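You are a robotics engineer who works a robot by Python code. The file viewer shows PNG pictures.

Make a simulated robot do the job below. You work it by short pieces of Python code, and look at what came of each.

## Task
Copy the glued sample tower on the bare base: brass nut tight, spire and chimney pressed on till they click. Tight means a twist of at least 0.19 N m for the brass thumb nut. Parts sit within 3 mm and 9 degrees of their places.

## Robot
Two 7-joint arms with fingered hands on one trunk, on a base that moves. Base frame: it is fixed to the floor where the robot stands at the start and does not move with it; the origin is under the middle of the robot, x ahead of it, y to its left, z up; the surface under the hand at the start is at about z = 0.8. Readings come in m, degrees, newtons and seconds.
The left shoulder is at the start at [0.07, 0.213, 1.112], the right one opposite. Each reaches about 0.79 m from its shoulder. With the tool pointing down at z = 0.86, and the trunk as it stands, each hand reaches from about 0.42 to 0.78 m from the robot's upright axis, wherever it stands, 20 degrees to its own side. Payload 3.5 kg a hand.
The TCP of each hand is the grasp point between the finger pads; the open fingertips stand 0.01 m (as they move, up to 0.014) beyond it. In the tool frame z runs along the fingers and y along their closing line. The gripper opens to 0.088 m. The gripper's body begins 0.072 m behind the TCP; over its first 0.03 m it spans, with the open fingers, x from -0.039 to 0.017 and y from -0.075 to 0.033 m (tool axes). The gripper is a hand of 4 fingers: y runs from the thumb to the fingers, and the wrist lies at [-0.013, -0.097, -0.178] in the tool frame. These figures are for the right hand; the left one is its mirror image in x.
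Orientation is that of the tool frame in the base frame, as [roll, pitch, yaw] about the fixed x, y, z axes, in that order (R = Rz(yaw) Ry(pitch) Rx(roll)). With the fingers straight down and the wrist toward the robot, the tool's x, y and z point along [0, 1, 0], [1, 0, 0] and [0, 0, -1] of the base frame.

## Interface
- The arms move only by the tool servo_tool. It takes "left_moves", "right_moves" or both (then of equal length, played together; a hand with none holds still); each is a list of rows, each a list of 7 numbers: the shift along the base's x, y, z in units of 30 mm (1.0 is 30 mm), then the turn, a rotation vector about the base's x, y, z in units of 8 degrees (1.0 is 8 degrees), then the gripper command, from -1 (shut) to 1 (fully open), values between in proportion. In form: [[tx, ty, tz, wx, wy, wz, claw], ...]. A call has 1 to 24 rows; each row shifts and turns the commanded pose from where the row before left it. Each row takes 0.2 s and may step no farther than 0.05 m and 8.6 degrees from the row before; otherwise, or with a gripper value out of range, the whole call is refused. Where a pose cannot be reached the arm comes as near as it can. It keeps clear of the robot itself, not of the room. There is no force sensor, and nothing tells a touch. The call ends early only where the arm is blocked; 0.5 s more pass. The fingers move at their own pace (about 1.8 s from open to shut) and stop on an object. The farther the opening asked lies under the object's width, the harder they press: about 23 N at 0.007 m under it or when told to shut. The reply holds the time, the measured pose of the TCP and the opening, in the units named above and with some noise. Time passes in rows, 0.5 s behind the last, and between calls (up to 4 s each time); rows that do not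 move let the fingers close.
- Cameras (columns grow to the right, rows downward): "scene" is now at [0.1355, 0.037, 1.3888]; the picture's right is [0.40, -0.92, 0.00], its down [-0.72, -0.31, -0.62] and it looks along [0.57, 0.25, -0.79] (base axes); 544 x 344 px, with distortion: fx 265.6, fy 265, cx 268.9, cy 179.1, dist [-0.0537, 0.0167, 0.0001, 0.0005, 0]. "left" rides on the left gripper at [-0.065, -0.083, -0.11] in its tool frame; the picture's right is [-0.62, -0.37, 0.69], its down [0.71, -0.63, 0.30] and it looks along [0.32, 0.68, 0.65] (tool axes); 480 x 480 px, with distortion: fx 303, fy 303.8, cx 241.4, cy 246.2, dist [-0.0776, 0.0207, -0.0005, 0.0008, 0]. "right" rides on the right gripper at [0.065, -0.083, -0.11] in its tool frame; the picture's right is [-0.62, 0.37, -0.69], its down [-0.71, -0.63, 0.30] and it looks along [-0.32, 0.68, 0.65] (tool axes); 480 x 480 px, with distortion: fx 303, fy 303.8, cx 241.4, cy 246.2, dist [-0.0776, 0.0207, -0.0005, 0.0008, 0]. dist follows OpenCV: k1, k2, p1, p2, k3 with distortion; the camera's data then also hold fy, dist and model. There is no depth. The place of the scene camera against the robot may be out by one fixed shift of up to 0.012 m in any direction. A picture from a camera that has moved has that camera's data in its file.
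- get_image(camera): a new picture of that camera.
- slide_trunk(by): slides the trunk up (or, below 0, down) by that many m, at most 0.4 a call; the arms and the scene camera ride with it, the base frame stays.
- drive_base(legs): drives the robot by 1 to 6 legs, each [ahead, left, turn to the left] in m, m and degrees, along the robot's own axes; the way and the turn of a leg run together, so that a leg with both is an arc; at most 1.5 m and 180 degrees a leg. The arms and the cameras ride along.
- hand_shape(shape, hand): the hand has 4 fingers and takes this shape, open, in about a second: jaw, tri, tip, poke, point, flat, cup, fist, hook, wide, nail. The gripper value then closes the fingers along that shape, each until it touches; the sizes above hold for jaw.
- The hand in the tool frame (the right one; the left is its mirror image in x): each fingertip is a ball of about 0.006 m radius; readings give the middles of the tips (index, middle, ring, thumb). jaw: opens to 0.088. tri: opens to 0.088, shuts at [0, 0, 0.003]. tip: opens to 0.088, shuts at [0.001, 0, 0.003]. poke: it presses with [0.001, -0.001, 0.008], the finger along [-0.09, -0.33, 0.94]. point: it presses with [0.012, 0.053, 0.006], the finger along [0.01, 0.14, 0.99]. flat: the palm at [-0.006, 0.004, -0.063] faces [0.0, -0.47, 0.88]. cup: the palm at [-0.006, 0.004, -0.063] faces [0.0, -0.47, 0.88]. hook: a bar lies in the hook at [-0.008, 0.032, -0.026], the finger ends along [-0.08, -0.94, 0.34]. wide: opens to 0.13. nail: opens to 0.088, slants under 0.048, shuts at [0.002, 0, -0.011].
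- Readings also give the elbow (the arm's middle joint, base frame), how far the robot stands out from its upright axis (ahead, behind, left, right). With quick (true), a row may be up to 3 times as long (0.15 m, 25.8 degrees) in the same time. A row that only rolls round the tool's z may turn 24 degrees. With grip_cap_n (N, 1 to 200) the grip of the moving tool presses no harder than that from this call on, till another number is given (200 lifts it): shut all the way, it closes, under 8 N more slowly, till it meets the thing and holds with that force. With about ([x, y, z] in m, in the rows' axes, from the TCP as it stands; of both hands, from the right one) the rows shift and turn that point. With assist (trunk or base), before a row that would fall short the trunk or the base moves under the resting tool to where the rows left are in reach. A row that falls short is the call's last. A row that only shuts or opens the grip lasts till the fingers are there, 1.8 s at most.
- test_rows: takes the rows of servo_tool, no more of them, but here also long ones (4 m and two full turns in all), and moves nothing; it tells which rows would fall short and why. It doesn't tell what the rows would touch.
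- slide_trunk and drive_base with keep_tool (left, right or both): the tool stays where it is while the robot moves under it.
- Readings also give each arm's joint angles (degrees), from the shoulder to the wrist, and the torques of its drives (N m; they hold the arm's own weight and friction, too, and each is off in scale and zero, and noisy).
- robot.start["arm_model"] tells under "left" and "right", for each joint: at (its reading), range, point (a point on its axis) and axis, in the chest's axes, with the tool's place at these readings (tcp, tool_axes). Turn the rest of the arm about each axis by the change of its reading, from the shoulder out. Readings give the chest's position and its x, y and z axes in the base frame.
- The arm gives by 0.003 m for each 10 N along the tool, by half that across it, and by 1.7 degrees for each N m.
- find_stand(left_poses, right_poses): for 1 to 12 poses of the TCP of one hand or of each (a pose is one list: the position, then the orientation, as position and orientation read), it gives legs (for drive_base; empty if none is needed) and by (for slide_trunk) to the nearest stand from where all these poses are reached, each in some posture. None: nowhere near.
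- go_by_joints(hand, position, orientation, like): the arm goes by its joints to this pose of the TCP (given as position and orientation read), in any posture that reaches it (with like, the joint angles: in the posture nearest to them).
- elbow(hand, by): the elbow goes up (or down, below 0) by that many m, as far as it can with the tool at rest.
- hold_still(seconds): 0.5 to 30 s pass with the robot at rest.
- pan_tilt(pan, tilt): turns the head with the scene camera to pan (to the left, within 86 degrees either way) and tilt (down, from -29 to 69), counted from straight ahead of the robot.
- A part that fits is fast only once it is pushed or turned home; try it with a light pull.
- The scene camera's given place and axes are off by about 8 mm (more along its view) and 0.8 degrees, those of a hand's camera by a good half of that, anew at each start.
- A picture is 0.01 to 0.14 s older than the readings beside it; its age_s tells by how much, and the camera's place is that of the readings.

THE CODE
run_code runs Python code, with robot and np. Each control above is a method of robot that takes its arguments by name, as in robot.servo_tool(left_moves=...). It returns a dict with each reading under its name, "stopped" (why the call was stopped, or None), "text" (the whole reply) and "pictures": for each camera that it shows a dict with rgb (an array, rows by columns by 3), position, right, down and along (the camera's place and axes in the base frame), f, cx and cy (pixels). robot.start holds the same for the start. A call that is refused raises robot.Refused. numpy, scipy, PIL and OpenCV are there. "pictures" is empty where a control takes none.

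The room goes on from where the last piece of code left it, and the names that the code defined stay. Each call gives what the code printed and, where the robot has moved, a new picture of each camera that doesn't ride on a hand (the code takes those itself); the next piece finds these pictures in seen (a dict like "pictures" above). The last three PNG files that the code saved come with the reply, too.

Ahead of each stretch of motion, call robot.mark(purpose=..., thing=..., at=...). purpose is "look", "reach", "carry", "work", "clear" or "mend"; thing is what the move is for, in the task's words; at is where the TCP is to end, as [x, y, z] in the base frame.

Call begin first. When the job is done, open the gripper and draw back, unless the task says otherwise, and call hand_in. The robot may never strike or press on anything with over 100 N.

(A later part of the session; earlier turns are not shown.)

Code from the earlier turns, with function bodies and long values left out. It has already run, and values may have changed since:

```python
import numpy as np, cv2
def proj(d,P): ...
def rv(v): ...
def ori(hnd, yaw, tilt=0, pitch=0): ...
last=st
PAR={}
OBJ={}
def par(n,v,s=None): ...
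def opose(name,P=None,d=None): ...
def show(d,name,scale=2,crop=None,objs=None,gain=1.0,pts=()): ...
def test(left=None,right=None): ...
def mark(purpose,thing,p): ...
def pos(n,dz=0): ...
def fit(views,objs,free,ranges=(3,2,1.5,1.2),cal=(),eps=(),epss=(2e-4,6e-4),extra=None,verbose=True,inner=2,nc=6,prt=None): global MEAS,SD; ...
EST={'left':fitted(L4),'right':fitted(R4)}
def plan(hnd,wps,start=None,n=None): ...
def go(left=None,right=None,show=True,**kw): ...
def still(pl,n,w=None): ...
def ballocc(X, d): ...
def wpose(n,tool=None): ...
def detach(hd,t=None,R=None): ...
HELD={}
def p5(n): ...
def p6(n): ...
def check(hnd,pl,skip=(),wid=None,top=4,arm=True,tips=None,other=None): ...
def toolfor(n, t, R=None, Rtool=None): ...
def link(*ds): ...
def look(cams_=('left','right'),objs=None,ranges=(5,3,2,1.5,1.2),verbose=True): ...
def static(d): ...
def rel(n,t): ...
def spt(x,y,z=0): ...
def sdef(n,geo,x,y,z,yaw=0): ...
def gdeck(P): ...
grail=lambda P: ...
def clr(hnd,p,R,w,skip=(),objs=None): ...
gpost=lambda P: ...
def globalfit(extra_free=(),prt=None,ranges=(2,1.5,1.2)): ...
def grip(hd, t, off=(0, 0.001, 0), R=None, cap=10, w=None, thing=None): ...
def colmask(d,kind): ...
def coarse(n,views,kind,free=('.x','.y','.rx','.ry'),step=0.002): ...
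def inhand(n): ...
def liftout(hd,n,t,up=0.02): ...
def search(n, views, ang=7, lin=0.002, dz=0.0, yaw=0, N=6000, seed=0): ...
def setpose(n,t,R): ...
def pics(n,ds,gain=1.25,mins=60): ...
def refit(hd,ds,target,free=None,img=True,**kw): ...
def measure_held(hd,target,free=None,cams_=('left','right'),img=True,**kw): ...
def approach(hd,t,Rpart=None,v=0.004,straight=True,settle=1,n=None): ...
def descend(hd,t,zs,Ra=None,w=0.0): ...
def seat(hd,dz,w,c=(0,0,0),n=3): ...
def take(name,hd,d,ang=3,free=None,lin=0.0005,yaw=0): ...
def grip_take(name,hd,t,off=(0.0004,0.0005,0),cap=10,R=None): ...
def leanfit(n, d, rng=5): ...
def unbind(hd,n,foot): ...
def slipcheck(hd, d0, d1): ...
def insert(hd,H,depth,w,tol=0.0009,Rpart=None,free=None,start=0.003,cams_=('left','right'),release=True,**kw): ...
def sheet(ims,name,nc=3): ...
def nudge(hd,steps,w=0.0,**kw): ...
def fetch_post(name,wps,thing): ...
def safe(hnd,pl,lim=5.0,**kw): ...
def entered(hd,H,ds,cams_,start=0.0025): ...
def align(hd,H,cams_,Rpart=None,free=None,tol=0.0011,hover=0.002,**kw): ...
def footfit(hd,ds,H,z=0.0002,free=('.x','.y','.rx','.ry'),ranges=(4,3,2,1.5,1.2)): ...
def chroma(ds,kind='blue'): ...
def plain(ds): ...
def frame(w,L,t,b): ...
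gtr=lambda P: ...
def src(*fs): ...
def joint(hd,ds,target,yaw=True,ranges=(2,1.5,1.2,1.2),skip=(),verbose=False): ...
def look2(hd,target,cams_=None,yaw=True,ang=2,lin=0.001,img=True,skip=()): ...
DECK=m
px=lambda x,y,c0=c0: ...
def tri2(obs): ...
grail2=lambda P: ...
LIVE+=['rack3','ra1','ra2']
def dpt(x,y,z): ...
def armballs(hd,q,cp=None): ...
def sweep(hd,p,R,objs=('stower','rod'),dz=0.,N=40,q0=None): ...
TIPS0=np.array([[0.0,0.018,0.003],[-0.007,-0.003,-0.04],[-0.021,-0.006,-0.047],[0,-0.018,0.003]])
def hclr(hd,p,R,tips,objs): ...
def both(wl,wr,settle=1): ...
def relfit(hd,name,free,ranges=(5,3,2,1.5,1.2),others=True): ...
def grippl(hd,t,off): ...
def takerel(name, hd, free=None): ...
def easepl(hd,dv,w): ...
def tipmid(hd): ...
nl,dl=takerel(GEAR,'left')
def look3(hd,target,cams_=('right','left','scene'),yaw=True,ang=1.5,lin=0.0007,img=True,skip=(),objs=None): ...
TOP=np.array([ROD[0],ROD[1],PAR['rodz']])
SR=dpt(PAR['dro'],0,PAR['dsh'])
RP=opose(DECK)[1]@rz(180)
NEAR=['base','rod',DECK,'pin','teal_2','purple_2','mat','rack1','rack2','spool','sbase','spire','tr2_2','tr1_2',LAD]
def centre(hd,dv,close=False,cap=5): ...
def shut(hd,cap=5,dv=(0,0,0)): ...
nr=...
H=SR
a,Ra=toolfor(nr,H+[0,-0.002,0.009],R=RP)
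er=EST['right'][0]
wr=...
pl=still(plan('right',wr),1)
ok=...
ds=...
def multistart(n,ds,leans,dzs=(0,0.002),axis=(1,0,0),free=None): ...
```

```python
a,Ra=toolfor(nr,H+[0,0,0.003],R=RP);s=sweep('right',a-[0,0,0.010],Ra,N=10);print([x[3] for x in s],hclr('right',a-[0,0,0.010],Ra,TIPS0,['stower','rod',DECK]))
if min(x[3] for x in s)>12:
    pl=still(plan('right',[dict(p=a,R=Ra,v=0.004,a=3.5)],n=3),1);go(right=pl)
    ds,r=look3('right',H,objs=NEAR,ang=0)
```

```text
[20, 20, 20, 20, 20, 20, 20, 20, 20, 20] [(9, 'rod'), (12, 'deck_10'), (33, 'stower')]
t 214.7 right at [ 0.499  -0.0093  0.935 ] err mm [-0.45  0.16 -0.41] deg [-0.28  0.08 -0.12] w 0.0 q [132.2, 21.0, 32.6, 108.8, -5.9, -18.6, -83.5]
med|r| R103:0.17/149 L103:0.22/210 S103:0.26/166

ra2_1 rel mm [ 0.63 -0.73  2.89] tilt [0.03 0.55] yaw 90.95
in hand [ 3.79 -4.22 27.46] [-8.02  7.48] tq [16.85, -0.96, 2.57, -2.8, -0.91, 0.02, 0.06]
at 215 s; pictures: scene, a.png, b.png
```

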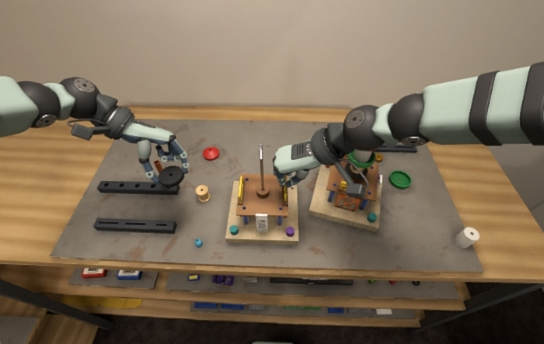

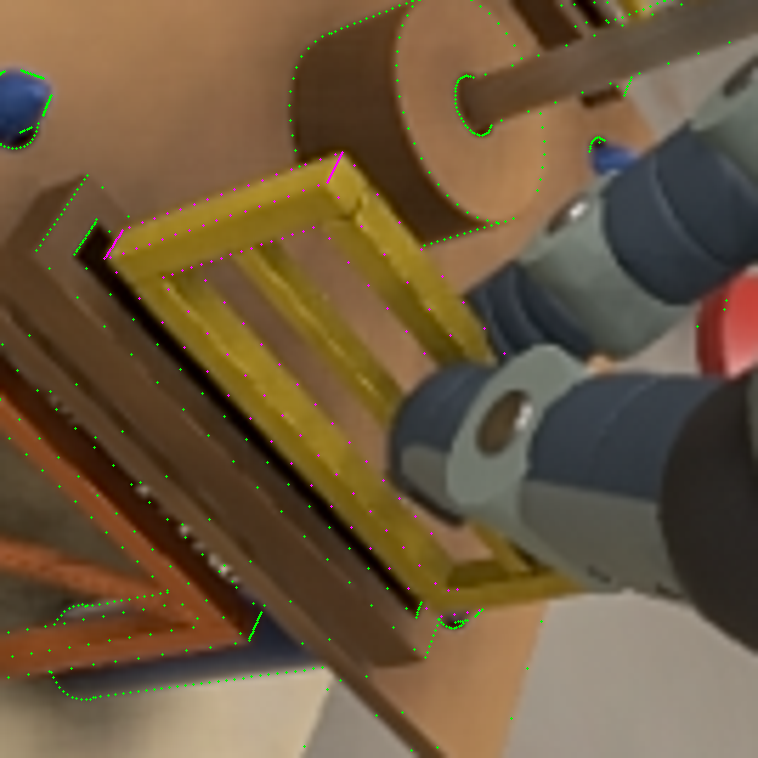

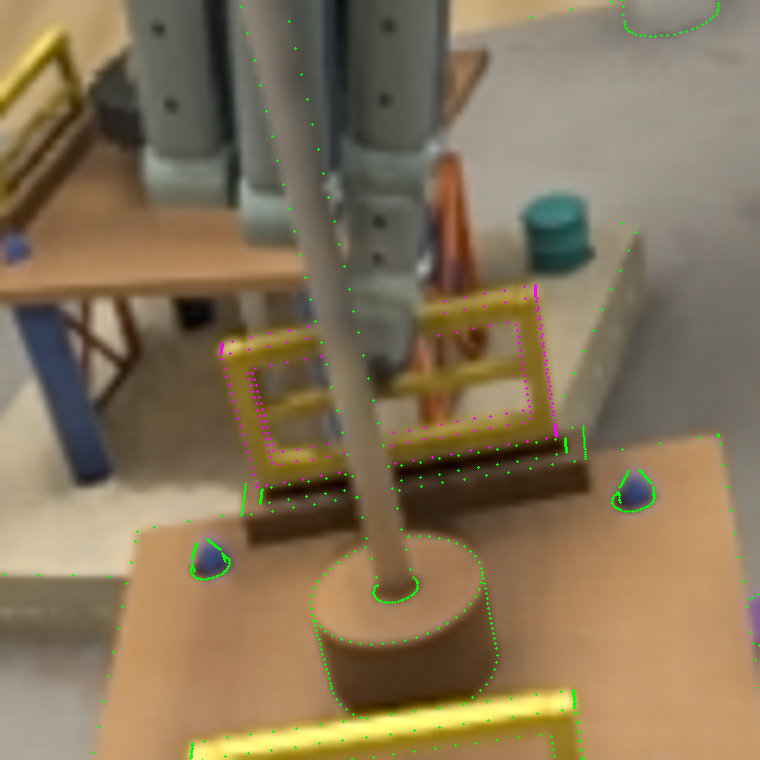

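```python
nudge('right',[(-0.5,0.6,-0.9),(0,0,-0.8),(0,0,0)])
d0=ds;ds=look(('right','left'),objs=NEAR,verbose=False);slipcheck('right',d0[0],ds[0]);r=rel(nr,H)
if abs(r[0])<0.0008 and abs(r[1])<0.0008:
    c=-0.7*r*1e3;d0=ds
    nudge('right',[(c[0],c[1],-max(0,r[2]*1e3-1.0)),(0,0,-0.8),(0,0,-1.2),(0,0,-1.3)])
    ds,r=look3('right',H,objs=NEAR,ang=0);slipcheck('right',d0[0],ds[0])
else: pics(nr,ds)
```

```text
t 215.6 right at [ 0.4984 -0.0066  0.9318] err mm [-1.18  2.84 -1.96] deg [0.06 0.04 0.04] w 0.0 q [131.9, 20.6, 32.7, 108.9, -6.0, -18.0, -83.5]
slip px median 0.04 75% 0.09 n 150
ra2_1 rel mm [-0.03  1.72  0.56] tilt [0.01 0.59] yaw 90.94
at 216 s; pictures: scene, a.png, b.png
```

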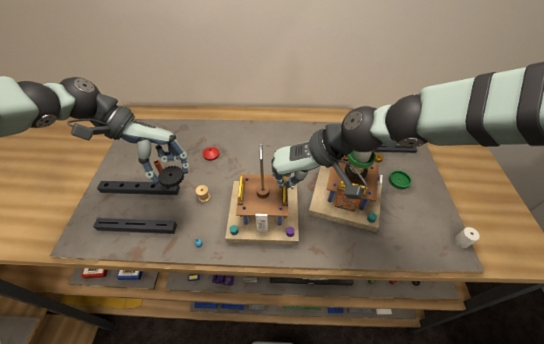

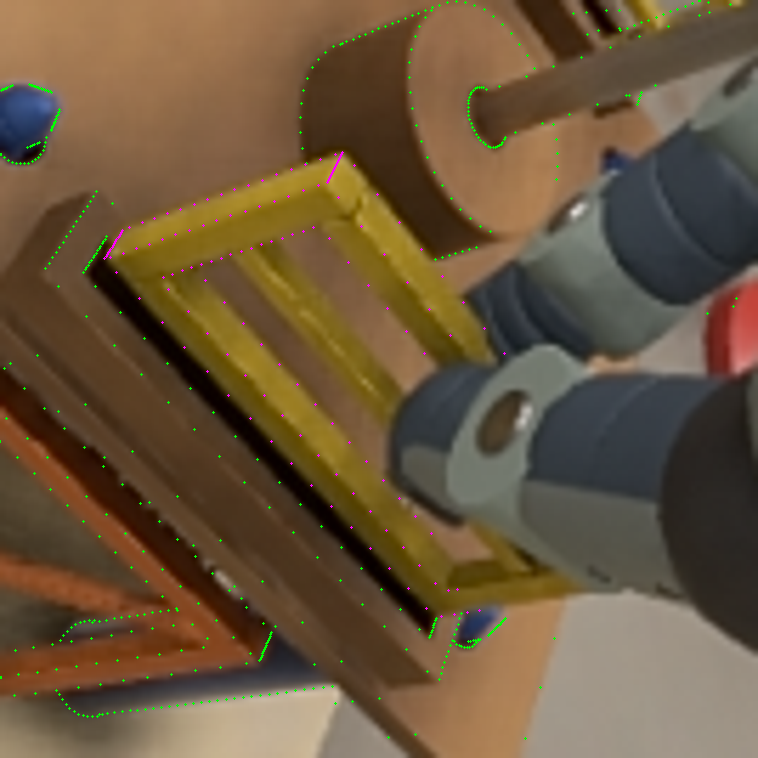

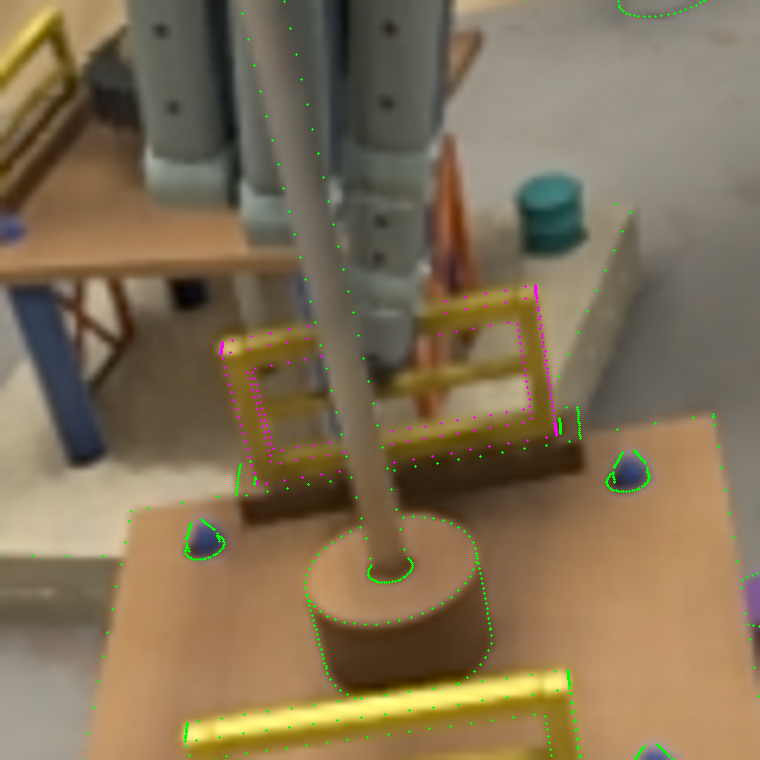

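```python
nudge('right',[(0,-1.3,0.2),(0,0,0)])
d0=ds;ds=look(('right','left'),objs=NEAR,verbose=False);slipcheck('right',d0[0],ds[0]);r=rel(nr,H)
if abs(r[0])<0.0008 and abs(r[1])<0.0008:
    c=-0.6*r*1e3;d0=ds
    nudge('right',[(c[0],c[1],-max(0,r[2]*1e3-1.0)),(0,0,-0.8),(0,0,-1.2),(0,0,-1.3)])
    ds,r=look3('right',H,objs=NEAR,ang=0);slipcheck('right',d0[0],ds[0])
else: pics(nr,ds)
```

```text
t 216.5 right at [ 0.4987 -0.0094  0.9333] err mm [-0.69 -0.54 -0.05] deg [ 0.03 -0.07 -0.03] w 0.0 q [132.2, 20.9, 32.5, 109.0, -6.0, -18.2, -83.6]
slip px median 0.03 75% 0.06 n 151
ra2_1 rel mm [-0.45 -0.46  1.71] tilt [-0.    0.56] yaw 90.93
t 217.5 right at [ 0.4982 -0.009   0.9307] err mm [-1.05  0.5   0.47] deg [-0.07  0.16  0.02] w 0.0 q [131.7, 20.8, 32.3, 108.9, -6.2, -17.9, -83.9]
med|r| R106:0.17/114 L106:0.18/174 S106:0.28/134

ra2_1 rel mm [-0.07 -0.55 -1.23] tilt [-0.29  0.38] yaw 91.31
in hand [ 3.67 -4.07 27.42] [-7.72  7.28] tq [15.78, -0.95, 3.1, -3.03, -0.99, 0.05, 0.04]
slip px median 0.19 75% 0.38 n 114
at 218 s; pictures: scene, a.png, b.png
```

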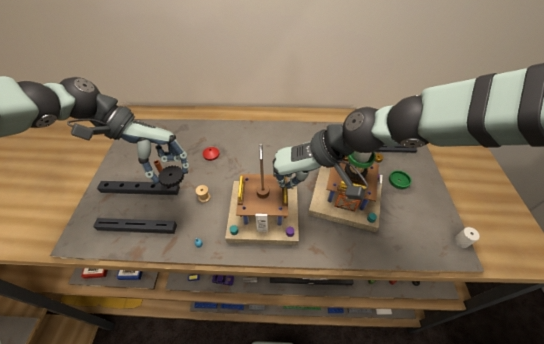

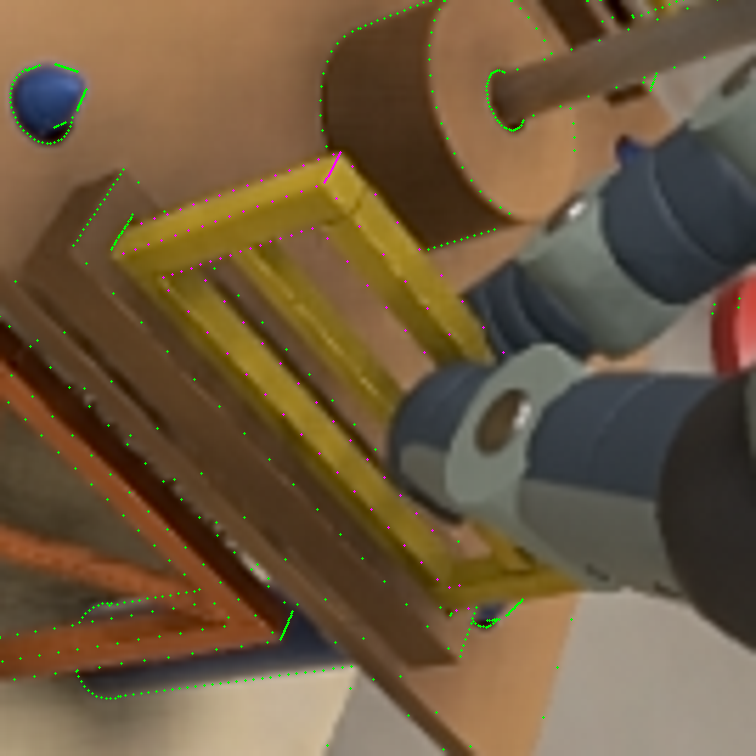

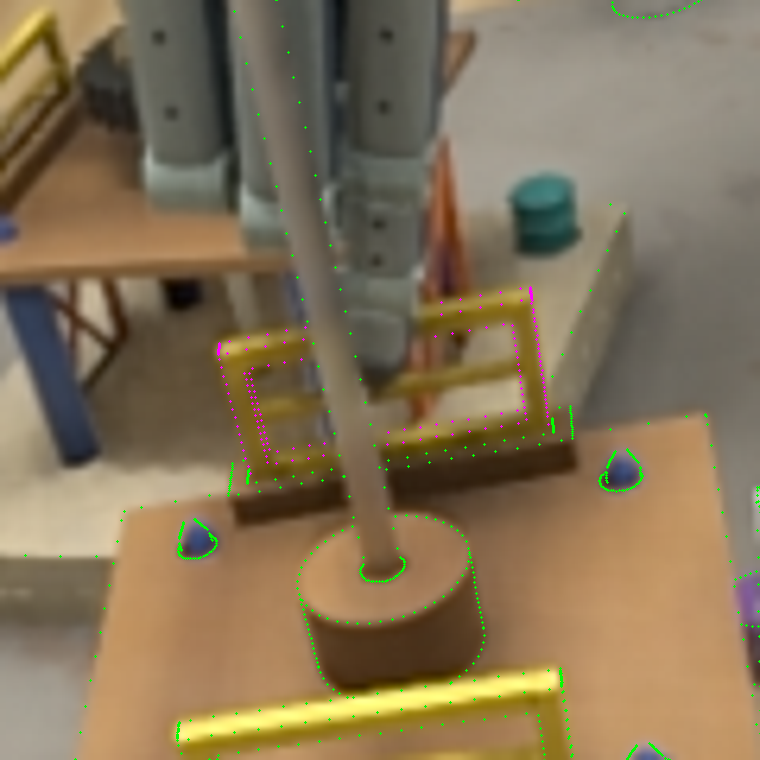

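```python
d0=ds;nudge('right',[(0,0.4,-1.5),(0,0,-2),(0,0,-1.8)])
ds,r=look3('right',H,objs=NEAR,ang=0);slipcheck('right',d0[0],ds[0])
print(OBJ['dish']['geo'](PAR),OBJ['spool']['geo'](PAR),OBJ['white']['geo'](PAR),OBJ['cone']['geo'](PAR),OBJ['nut']['geo'](PAR),OBJ['spire']['geo'](PAR),OBJ['chim']['geo'](PAR),sep='\n')
```

```text
t 218.4 right at [ 0.4986 -0.0098  0.9251] err mm [-0.59 -0.14 -0.82] deg [0.19 0.08 0.02] w 0.0 q [130.4, 21.5, 33.3, 108.9, -5.0, -17.4, -85.0]
med|r| R107:0.20/72 L107:0.16/131 S107:0.29/106

ra2_1 rel mm [ 0.12  0.01 -6.65] tilt [-0.46 -0.69] yaw 91.77
in hand [ 3.63 -3.44 27.44] [-7.61  6.25] tq [16.43, -0.19, 2.87, -2.77, -0.79, -0.01, 0.09]
slip px median 0.04 75% 0.11 n 72
[('rev', 0, 0, [(np.float64(0.02779334821406091), 0), (np.float64(0.02779334821406091), np.float64(0.011843118877409249))]), ('circ', 0, 0, np.float64(0.011843118877409249), np.float64(0.02479334821406091))]
[('rev', 0, 0, [(np.float64(0.01495519778942872), 0), (np.float64(0.01495519778942872), np.float64(0.002855262076003134))]), ('rev', 0, 0, [(np.float64(0.010852594707527441), np.float64(0.002855262076003134)), (np.float64(0.010852594707527441), np.float64(0.03092354128545587))], (0, 1)), ('rev', 0, 0, [(np.float64(0.01495519778942872), np.float64(0.03092354128545587)), (np.float64(0.01495519778942872), np.float64(0.033778803361459005))]), ('circ', 0, 0, np.float64(0.033778803361459005), np.float64(0.003537917622466462))]
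[('rev', 0, 0, [(np.float64(0.01603934783438595), 0), (np.float64(0.01603934783438595), np.float64(0.040297336090967945))]), ('circ', 0, 0, np.float64(0.040297336090967945), np.float64(0.003537917622466462))]
[('rev', 0, 0, [(np.float64(0.023807215206540992), 0), (np.float64(0.023807215206540992), np.float64(0.0076982920518024345)), (0.004, np.float64(0.01988496420137706))], (2,)), ('circ', 0, 0, np.float64(0.01988496420137706), np.float64(0.003537917622466462))]
[('rev', 0, 0, [(np.float64(0.012927583247779125), 0), (np.float64(0.012927583247779125), np.float64(0.011642025069678761))]), ('circ', 0, 0, np.float64(0.011642025069678761), np.float64(0.003537917622466462))]
[('rev', 0, 0, [(np.float64(0.007749870146435145), 0), (np.float64(0.007749870146435145), np.float64(0.009742677875419313))], (1,)), ('ball', (0, 0, np.float64(0.009742677875419313)), np.float64(0.007749870146435145)), ('rev', 0, 0, [(0.0022, np.float64(0.017742677875419312)), (0.0014, np.float64(0.030057026583251042))], (0,))]
[('rev', 0, 0, [(np.float64(0.006374157002136716), 0), (np.float64(0.006374157002136716), 0.06), (np.float64(0.006374157002136716), np.float64(0.10954537841519742))], (1,)), ('circ', 0, 0, np.float64(0.10954537841519742), np.float64(0.003675869646304173))]
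at 218 s; pictures: scene, a.png, b.png
```

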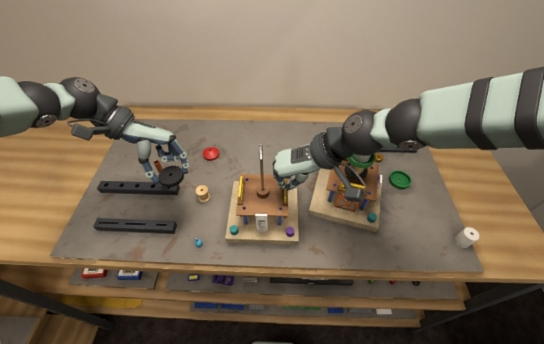

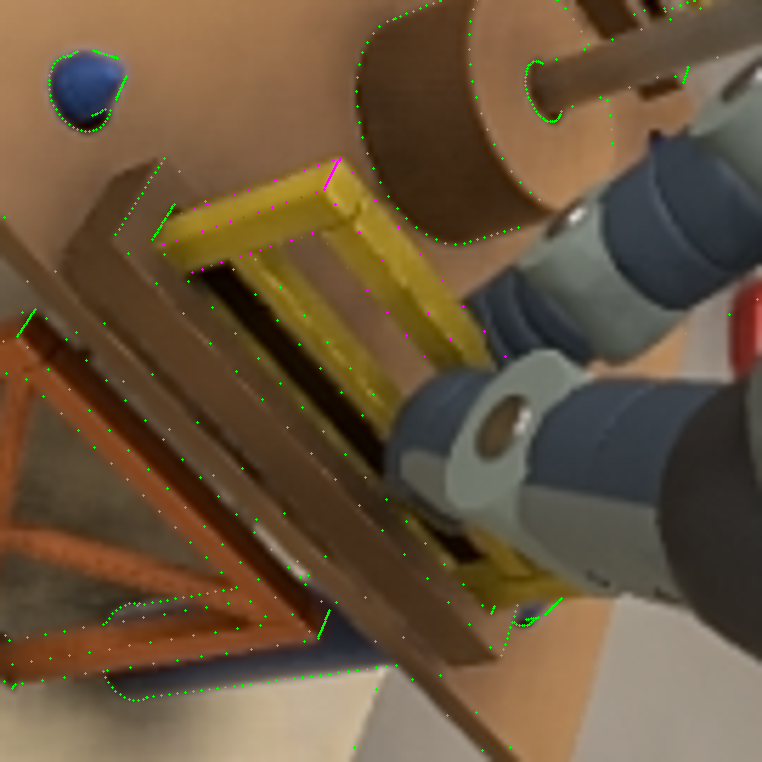

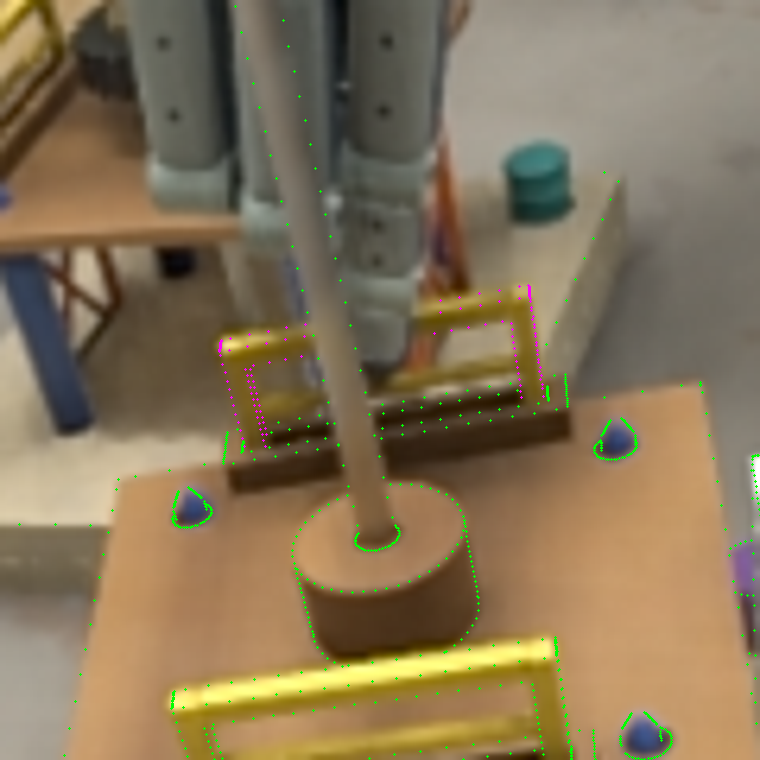

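```python
p,R=EST['right'];go(right=[(p,R,0.),(p,R,0.014)])
RAILR=detach('right',H-[0,0,PAR['dsh']-PAR['dt']],RP);NEAR.append(RAILR);print(last['right_fingertips'])
er=EST['right'][0];Rr=ori('right',5,33);tpr=pos('dish',0.008);gr=tpr-Rr@np.array([0,-0.0005,0.003])
wr=[dict(p=er+[-0.002,-0.001,0.03],v=0.014,r=0.012),dict(p=[0.44,-0.05,0.985],R=ori('right',75,0),v=0.03,r=0.04),dict(p=[0.415,-0.25,0.975],R=ori('right',25,20),w=0.04,v=0.045,r=0.07),dict(p=gr+[-0.03,-0.012,0.06],R=Rr,w=0.073,v=0.045,r=0.035),dict(p=gr+[0,0,0.018],v=0.02,r=0.01),dict(p=gr+[0,0,0.005],v=0.012)]
pl=still(plan('right',wr),1);check('right',pl,top=6);test(right=pl)
for i in range(2,len(pl),3):
    s=sweep('right',pl[i][0],pl[i][1],N=8);print(i,np.round(pl[i][0],2),[x[3] for x in s])
```

```text
t 220.3 right at [ 0.4985 -0.0098  0.9248] err mm [-0.84  0.28 -0.99] deg [ 0.11  0.15 -0.01] w 0.015 q [130.4, 21.4, 33.3, 108.9, -5.0, -17.4, -85.0]
[[-0.0006, 0.0136, 0.0031], [-0.0067, -0.0039, -0.0399], [-0.0207, -0.0061, -0.0472], [0.0001, -0.014, 0.0021]]
right rows 22 margin 6 err 0.0000 [('ra2_2', 5.2, 0, 10), ('mat', 6.6, 20, 21), ('dish', 8.8, 20, 10), ('rod', 13.5, 0, 15), ('deck_10', 15.7, 0, 10), ('stower', 23.1, 0, 100)]
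right every row is in reach
right fingertips at the last pose, as now bent (base frame): [[0.699, -0.055, 0.825], [0.697, -0.088, 0.857], [0.703, -0.103, 0.855], [0.675, -0.068, 0.825]]
2 [ 0.5  -0.01  0.95] [28, 28, 28, 28, 28, 28, 28, 28]
5 [ 0.45 -0.05  0.98] [86, 86, 86, 86, 86, 86, 86, 86]
8 [ 0.43 -0.13  0.98] [124, 124, 124, 124, 124, 124, 124, 124]
11 [ 0.42 -0.22  0.97] [182, 182, 182, 182, 182, 182, 182, 182]
14 [ 0.49 -0.29  0.93] [190, 190, 190, 190, 190, 190, 190]
17 [ 0.59 -0.33  0.88] [185, 185, 185, 185, 185, 185, 185]
20 [ 0.61 -0.32  0.83] [157, 157, 157, 157, 157, 157]
at 220 s; pictures: scene
```

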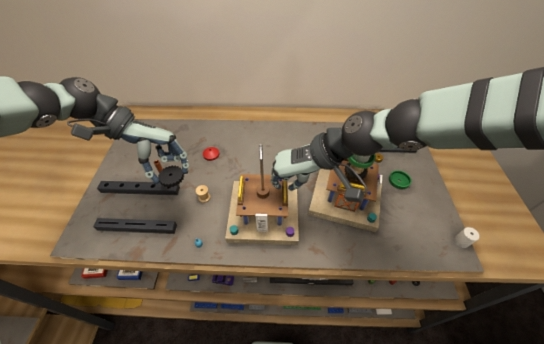

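```python
mark('reach','green dish',gr)
go(right=pl)
par('dishf',0.003);par('dishi',0.0248)
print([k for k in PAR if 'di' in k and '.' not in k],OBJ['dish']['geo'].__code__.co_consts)
dr=relfit('right','dish',('.x','.y'),ranges=(4,3,2,1.5,1.2));show(dr,'a.png',2,gain=1.2)
tpr=pos('dish',0.008);print('target - tips',(tpr-tipmid('right'))*1e3,last['right_fingertips'],last['right_joint torques'])
dl,dsn=look(('left','scene'),objs=NEAR,verbose=False);fit([dl,dsn],[RAILR],p6(RAILR),ranges=(2,1.5,1.2),prt=[]);rel(RAILR,SR)
```

```text
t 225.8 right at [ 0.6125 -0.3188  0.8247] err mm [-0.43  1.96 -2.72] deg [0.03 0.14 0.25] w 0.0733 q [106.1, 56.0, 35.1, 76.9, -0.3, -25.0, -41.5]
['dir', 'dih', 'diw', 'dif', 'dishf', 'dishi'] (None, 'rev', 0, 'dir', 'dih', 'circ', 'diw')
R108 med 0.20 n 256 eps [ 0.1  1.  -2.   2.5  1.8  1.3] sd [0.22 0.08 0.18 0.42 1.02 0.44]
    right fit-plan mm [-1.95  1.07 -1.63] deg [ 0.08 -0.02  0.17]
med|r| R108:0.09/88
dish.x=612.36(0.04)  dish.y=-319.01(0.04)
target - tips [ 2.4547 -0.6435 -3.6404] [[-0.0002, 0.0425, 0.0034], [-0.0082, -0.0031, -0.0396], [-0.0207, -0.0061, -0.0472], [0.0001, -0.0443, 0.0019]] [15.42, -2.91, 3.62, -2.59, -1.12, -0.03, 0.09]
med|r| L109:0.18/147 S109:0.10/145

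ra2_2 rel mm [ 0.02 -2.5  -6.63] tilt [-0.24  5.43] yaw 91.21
at 226 s; pictures: scene, a.png
```

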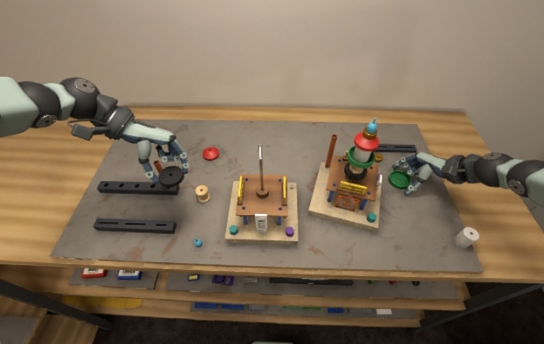

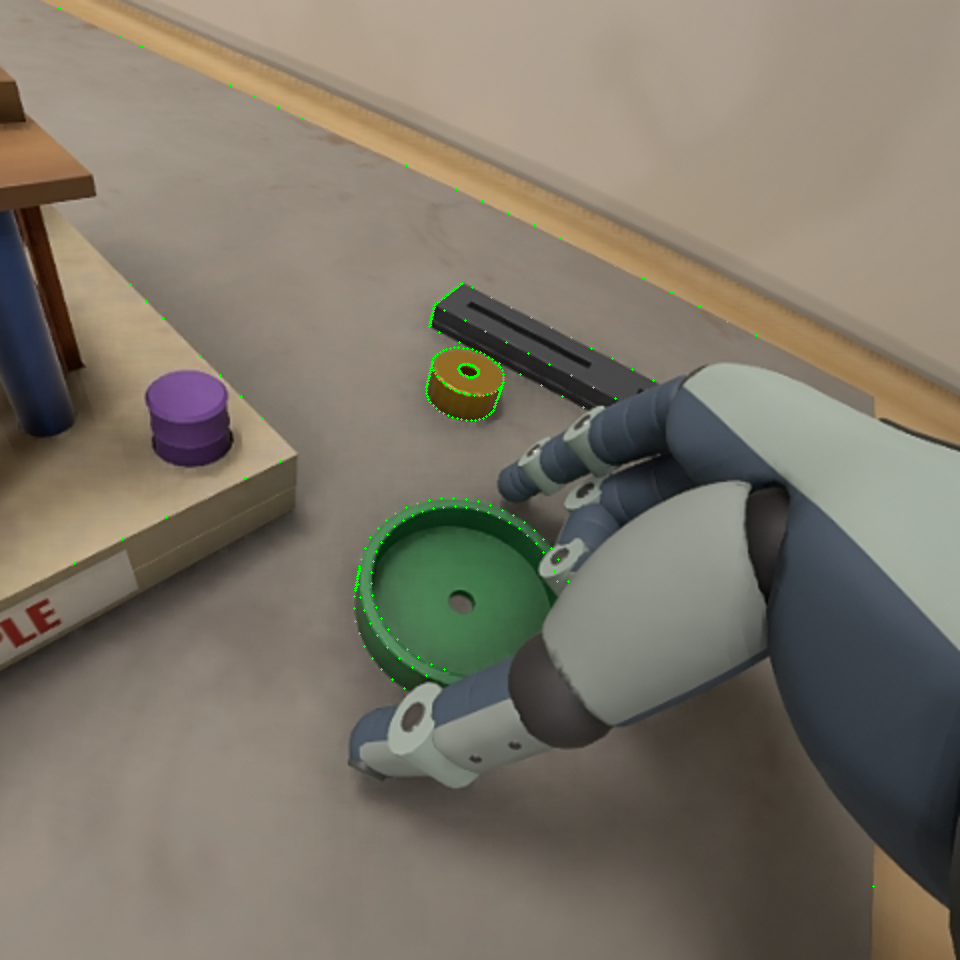

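```python
OBJ['dish']['geo']=lambda P:[('rev',0,0,[(P['dir'],0),(P['dir'],P['dishf'])],(1,)),('circ',0,0,P['dishf'],P['hr'])]+[('circ',0,0,P['dih'],P['dir']),('circ',0,0,P['dih'],P['dir']-P['diw']),('rev',0,0,[(P['dir'],P['dishf']),(P['dir'],P['dih'])],(0,))][:2]
gd0=lambda P:[('rev',0,0,[(P['dir'],0),(P['dir'],P['dih'])]),('circ',0,0,P['dih'],P['dir']-P['diw'])]
OBJ['dish']['geo']=gd0
uvh=np.array([461.5,601.5])/2-0.25;c=pos('dish');zs=np.linspace(0,0.008,81);U=proj(dr,c+np.c_[0*zs,0*zs,zs]);i=np.linalg.norm(U-uvh,axis=1).argmin();print('floor',zs[i],np.linalg.norm(U[i]-uvh),PAR['dif'])
centre('right',(tpr-tipmid('right'))+[-0.0006,0,0])
dr=relfit('right','dish',('.x','.y'),ranges=(2,1.5,1.2));tpr=pos('dish',0.008);r=tpr-tipmid('right');print('target - tips',r*1e3,last['right_joint torques'])
if abs(r[2])<0.0016 and abs(r[1])<0.0012:
    shut('right')
    nr,dr=takerel('dish','right');fit([dr],[nr],[nr+k for k in('.x','.y')],ranges=(4,3,2,1.5,1.2));t,R=opose(nr);print('mid in tool',(t+R@[0,0,0.008])*1e3);pics(nr,[dr])
```

```text
floor 0.0027 0.3053107571086294 0.003
t 226.6 right at [ 0.6129 -0.3197  0.8224] err mm [0.13 0.6  0.25] deg [ 0.02  0.18 -0.02] w 0.0733 q [105.2, 55.5, 35.4, 76.0, -0.8, -25.3, -41.2]
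R110 med 0.18 n 253 eps [-0.5 -0.7 -0.5  2.2  1.7 -0.3] sd [0.26 0.09 0.3  0.55 1.13 0.43]
    right fit-plan mm [0.38 1.28 1.18] deg [ 0.    0.02 -0.03]
med|r| R110:0.10/87
dish.x=612.32(0.04)  dish.y=-318.99(0.04)
target - tips [ 0.1803 -1.2598 -1.1785] [15.95, -3.36, 3.95, -2.42, -1.1, -0.08, 0.12]
at 227 s; pictures: scene
```

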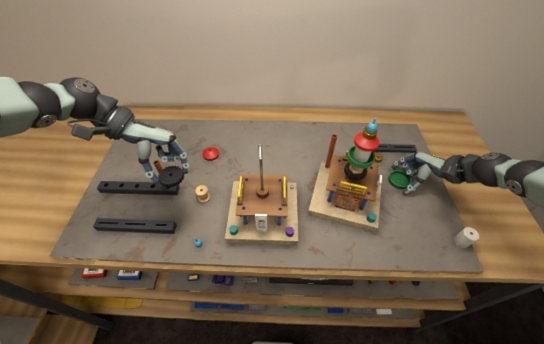

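```python
shut('right',5,(0,-0.001,-0.001))
nr,dr=takerel('dish','right');fit([dr],[nr],[nr+k for k in('.x','.y')],ranges=(4,3,2,1.5,1.2));t,R=opose(nr);print('mid in tool',(t+R@[0,0,0.008])*1e3,'target-tips',(wpose(nr)[0]+[0,0,0.008]-tipmid('right'))*1e3);pics(nr,[dr])
OBJ[nr]['geo']=lambda P:[('rev',0,0,[(P['dir'],0),(P['dir'],P['dih'])]),('circ',0,0,P['dih'],P['dir']-P['diw'])]
er=EST['right'][0];el=EST['left'][0]
WR=np.array([0.405,-0.09,1.04]);RWR=ori('right',45,33)
RLp=ori('left',-55,33);a,Ra=toolfor(nl,TOP+[0,0,0.007],Rtool=RLp)
wr=[dict(p=er+[0,0,0.02],v=0.008,r=0.008),dict(p=[0.57,-0.33,0.93],v=0.03,r=0.05),dict(p=[0.42,-0.26,1.01],R=ori('right',25,33),v=0.04,r=0.07),dict(p=WR,R=RWR,v=0.04)]
wl=[dict(p=[0.50,0.11,1.08],R=Ra,v=0.03,r=0.04),dict(p=a+[0,0.006,0.012],v=0.02,r=0.01),dict(p=a,v=0.008)]
pL,pR=both(wl,wr,1);check('left',pL,top=4,other=pR);check('right',pR,top=5,other=pL);test(pL,pR)
```

```text
t 228.5 right at [ 0.6134 -0.3203  0.8221] err mm [ 0.26 -0.27 -0.31] deg [-0.05 -0.08  0.08] w 0.0527 q [104.9, 55.4, 35.4, 75.6, -1.1, -25.5, -41.2]
[[0.001, 0.0326, 0.0036], [-0.0073, -0.0027, -0.0439], [-0.0213, -0.0061, -0.0511], [-0.0008, -0.0322, 0.0027]]
R111 med 0.20 n 253 eps [ 0.  -0.3  0.2 -1.   0.4  1.8] sd [0.26 0.09 0.31 0.57 1.14 0.45]
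    right fit-plan mm [ 0.49 -0.2  -0.29] deg [-0.02 -0.03 -0.02]
dish_1 origin in hand [-4.38 -1.22  9.25] axis at tips [-0.31 -1.21] lean [31.25  0.03]
med|r| R111:0.13/85
dish_1.x=1.54(0.04)  dish_1.y=0.19(0.04)
mid in tool [0.03   0.3417 2.5725] target-tips [ 0.1742 -0.3596  0.4459]
left rows 17 margin 27 err 0.0000 [('rod', 16.2, 15, 'part'), ('chim', 80.8, 0, 39), ('OTHER', 95.2, 16, 'part'), ('ra1_4', 99.1, 2, 21)]
right rows 17 margin 13 err 0.0000 [('mat', 3.0, 0, 10), ('sbase', 25.3, 1, 'part'), ('stower', 35.9, 3, 'part'), ('nut', 38.4, 0, 21), ('rack3', 65.7, 0, 19)]
left every row is in reach
left fingertips at the last pose, as now bent (base frame): [[0.467, 0.209, 1.059], [0.459, 0.252, 1.098], [0.466, 0.265, 1.096], [0.419, 0.24, 1.059]]
right every row is in reach
right fingertips at the last pose, as now bent (base frame): [[0.419, 0.101, 1.038], [0.436, 0.056, 1.074], [0.449, 0.048, 1.071], [0.396, 0.041, 1.038]]
at 228 s; pictures: scene, a.png
```

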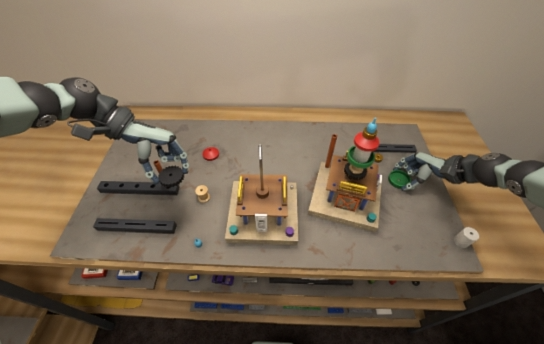

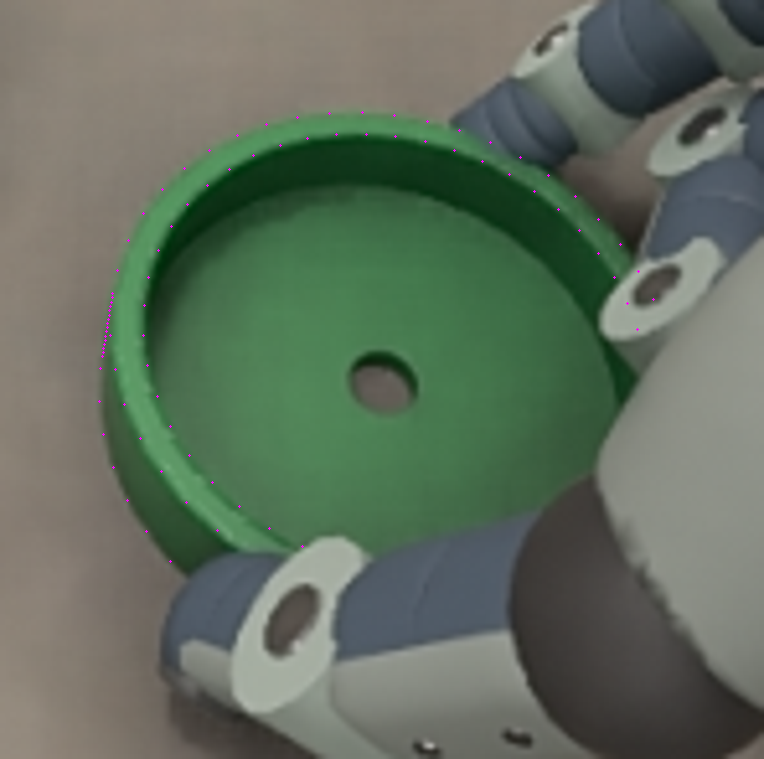

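```python
gdish=lambda P:[('rev',0,0,[(P['dir'],0),(P['dir'],P['dishf'])],(1,)),('circ',0,0,P['dishf'],P['hr']),('circ',0,0,P['dih'],P['dir']),('circ',0,0,P['dih'],P['dir']-P['diw'])]
PAR['dishf']=0.0028;OBJ[nr]['geo']=gdish
mark('carry','gear',a-[0,0,0.138])
go(pL,pR)
ds,r=look3('left',TOP,('left','right','scene'),yaw=False,ang=3,lin=0.0015,objs=NEAR+['cone','chim'],img=False)
fit(ds,[nr],p5(nr),ranges=(3,2,1.5,1.2),prt=[]);rel(nr,TOP)
show(ds[0],'a.png',2,gain=1.3);show(ds[1],'b.png',2,gain=1.3);pics(nl,[ds[1],ds[1],ds[1]][:0])
uv=proj(ds[1],TOP[None])[0];show(ds[1],'c.png',8,(uv[0]-55,uv[1]-50,uv[0]+55,uv[1]+50),gain=1.3)
```

```text
t 232.9 left at [0.4962 0.035  1.0618] err mm [-2.95 -1.11 -0.99] deg [-0.06  0.22 -0.22] w 0.0425 q [140.0, 27.9, 34.8, 97.0, -7.8, -45.5, -28.6]
t 232.9 right at [ 0.4061 -0.09    1.0382] err mm [ 1.13 -0.05 -1.84] deg [-0.18  0.3   0.02] w 0.0527 q [141.3, 57.2, 52.5, 125.0, 27.6, -31.2, -35.7]
med|r| L112:0.36/98 R112:0.27/124 S112:0.35/124

gear_3 rel mm [-2.63  1.2   6.64] tilt [-0.19 -0.82] yaw -79.98
in hand [ 4.76 -1.85  8.23] [-30.3    1.71] tq [17.83, -1.4, 4.35, -3.16, -0.68, 0.13, -0.04]
med|r| L112:0.19/151 R112:0.19/132 S112:0.26/170

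dish_1 rel mm [ -90.92 -124.37  -16.23] tilt [-0.1  -0.06] yaw 39.87
at 233 s; pictures: scene, a.png, b.png, c.png
```

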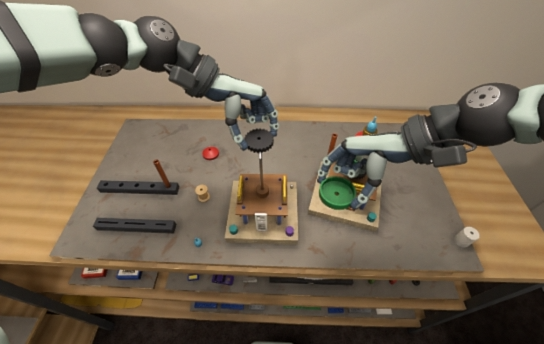

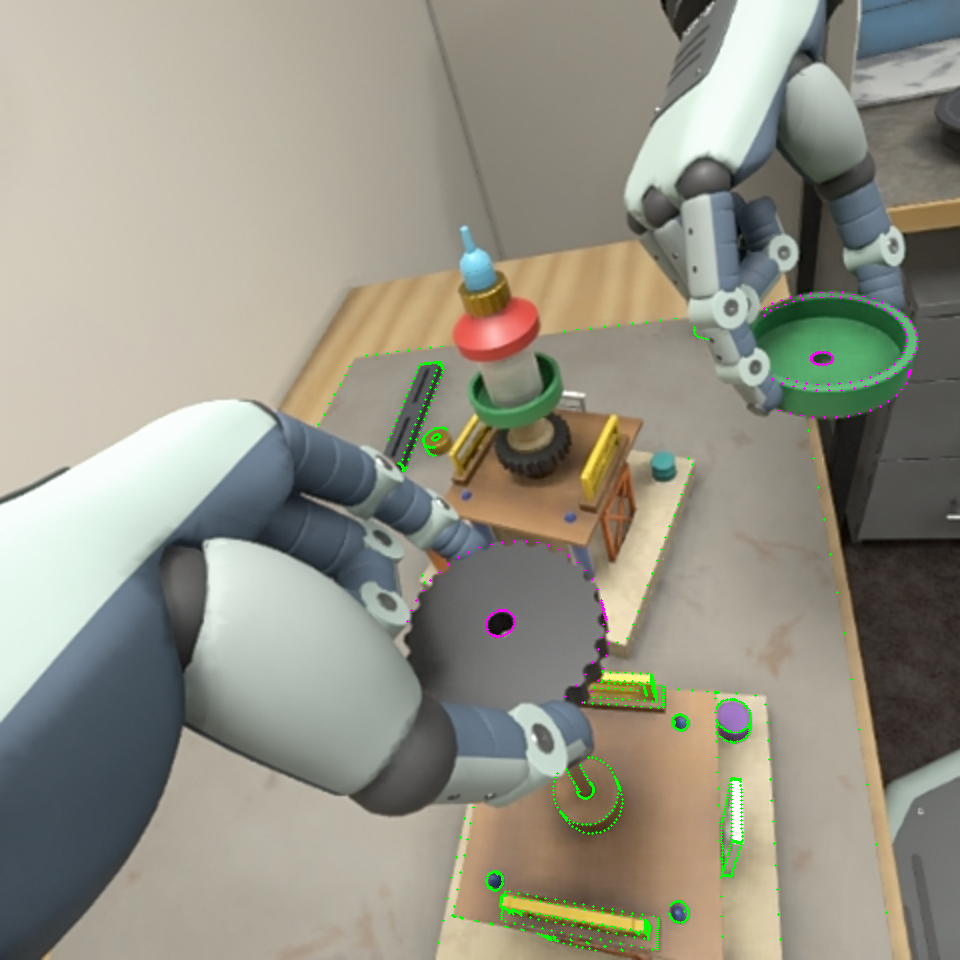

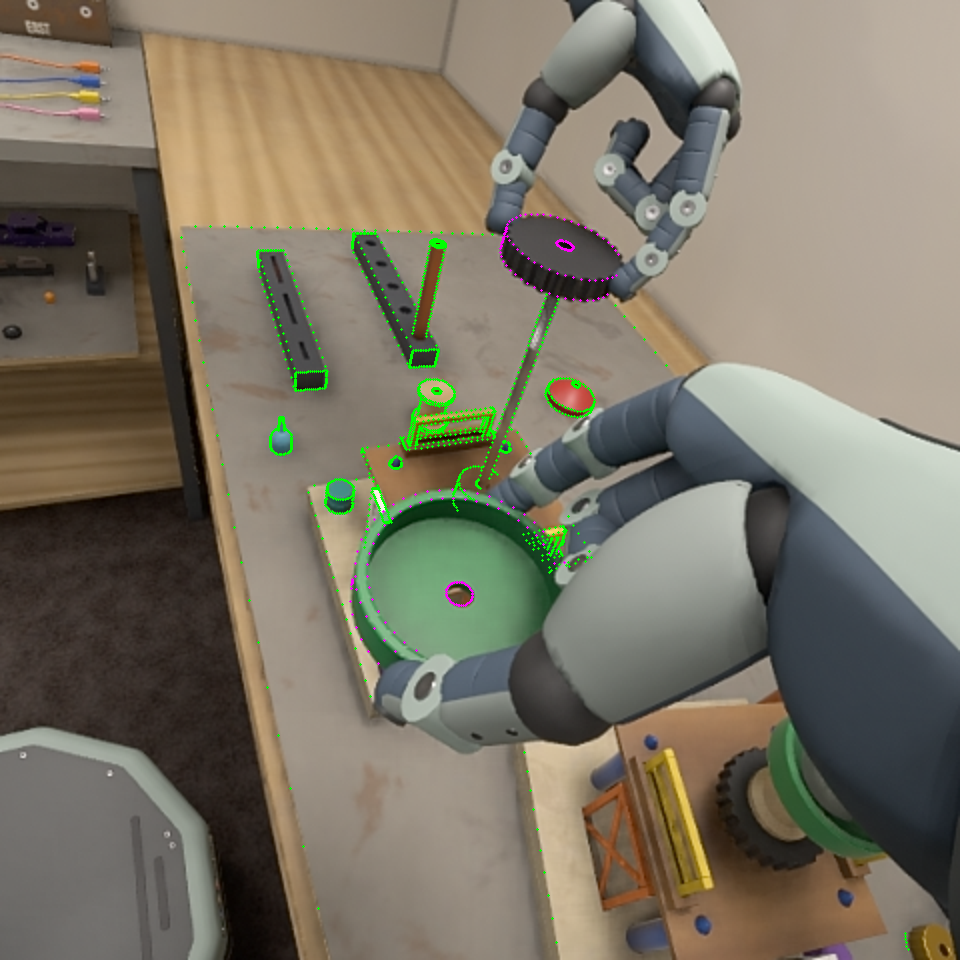

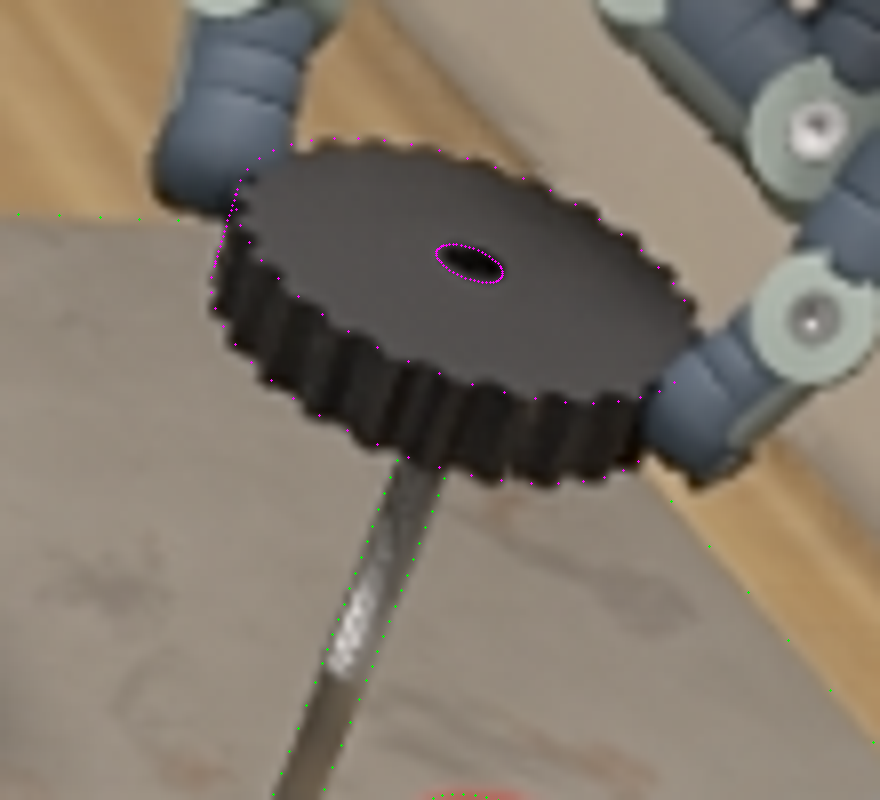

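```python
def over(hd,z,level=True):
    n=HELD[hd]
    if level: a,Ra=toolfor(n,TOP+[0,0,z],Rtool=EST[hd][1])
    else: Ra=EST[hd][1];a=TOP+[0,0,z]-Ra@opose(n)[0]
    p,R=EST[hd];go(**{hd:[(p,R,0.),(a+[0,0,0.45*(p-a)[2]],Ra,0.),(a,Ra,0.),(a,Ra,0.)]})
def lookrod(hd,ang=0,img=True,tgt=None):
    oh='left' if hd=='right' else 'right'
    ds,r=look3(hd,TOP if tgt is None else tgt,(hd,oh,'scene'),yaw=False,ang=ang,objs=NEAR+[o for o in('cone','chim') if o in LIVE],img=False)
    if img:
        n=HELD[hd];c=wpose(n)[0]+[0,0,0.005];ims=[]
        for d in ds:
            uv=proj(d,c[None])[0];s=np.clip(0.045*d['K'][0] /np.linalg.norm(c-d['p']) if 'K' in d and np.ndim(d['K'])==1 else 0.045*290/np.linalg.norm(c-d['p']),25,100);s=int(s)
            ims.append(show(d,None,320/s,(int(uv[0])-s,int(uv[1])-s,int(uv[0])+s,int(uv[1])+s),gain=1.3).resize((640,640)))
        sheet(ims,'a.png',3)
    return ds,r
over('left',0.001)
ds,r=lookrod('left')
```

```text
t 233.8 left at [0.5    0.0344 1.056 ] err mm [ 0.52 -1.25 -0.17] deg [-0.2  -0.27 -0.08] w 0.0425 q [138.6, 28.2, 34.8, 96.6, -8.6, -45.0, -29.2]
med|r| L113:0.33/100 R113:0.28/127 S113:0.36/125

gear_3 rel mm [0.82 0.98 0.29] tilt [0.12 0.63] yaw -80.02
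in hand [ 4.71 -1.77  8.26] [-29.91   1.53] tq [19.32, -1.46, 4.42, -2.88, -0.59, 0.16, -0.02]
at 234 s; pictures: scene, a.png
```

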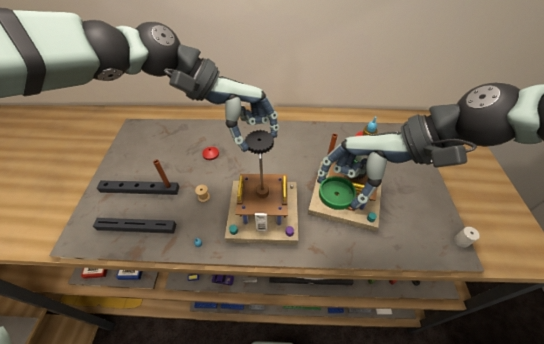

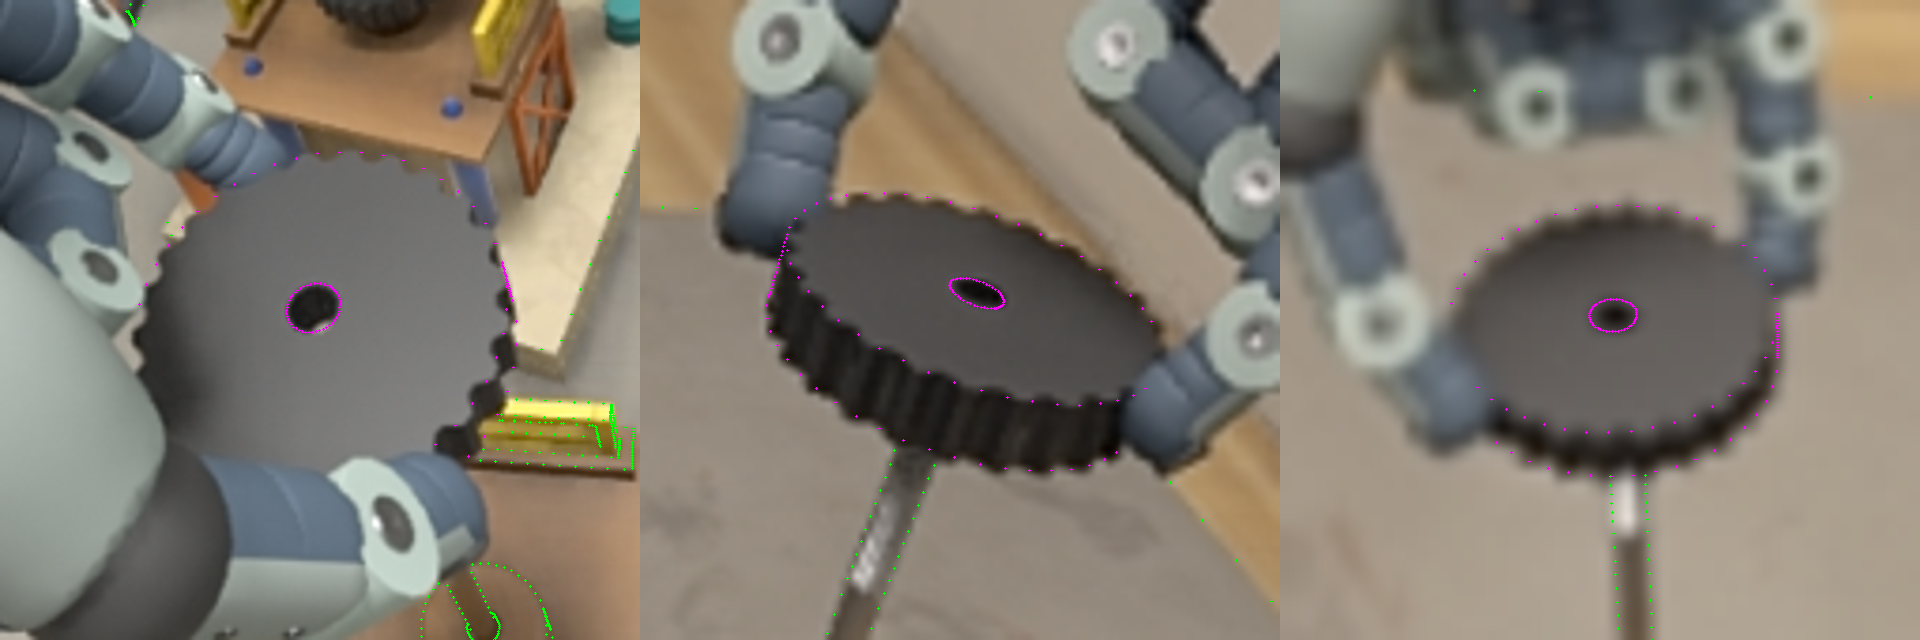

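```python
nudge('left',[(-0.7,-0.8,-0.3),(0,0,-1.7),(0,0,-2.5),(0,0,-3.5),(0,0,-4)])
ds,r=lookrod('left')
```

```text
t 235.2 left at [0.5001 0.0341 1.0434] err mm [ 0.51 -1.82 -0.1 ] deg [ 0.09 -0.09  0.08] w 0.0425 q [137.5, 28.0, 34.2, 97.4, -8.9, -43.4, -30.2]
med|r| L114:0.26/96 R114:0.31/112 S114:0.30/116

gear_3 rel mm [  0.32  -0.2  -11.99] tilt [-0.09  0.61] yaw -79.98
in hand [ 4.82 -1.67  8.29] [-30.01   1.41] tq [18.36, -1.84, 4.17, -2.83, -0.69, 0.12, -0.05]
at 235 s; pictures: scene, a.png
```

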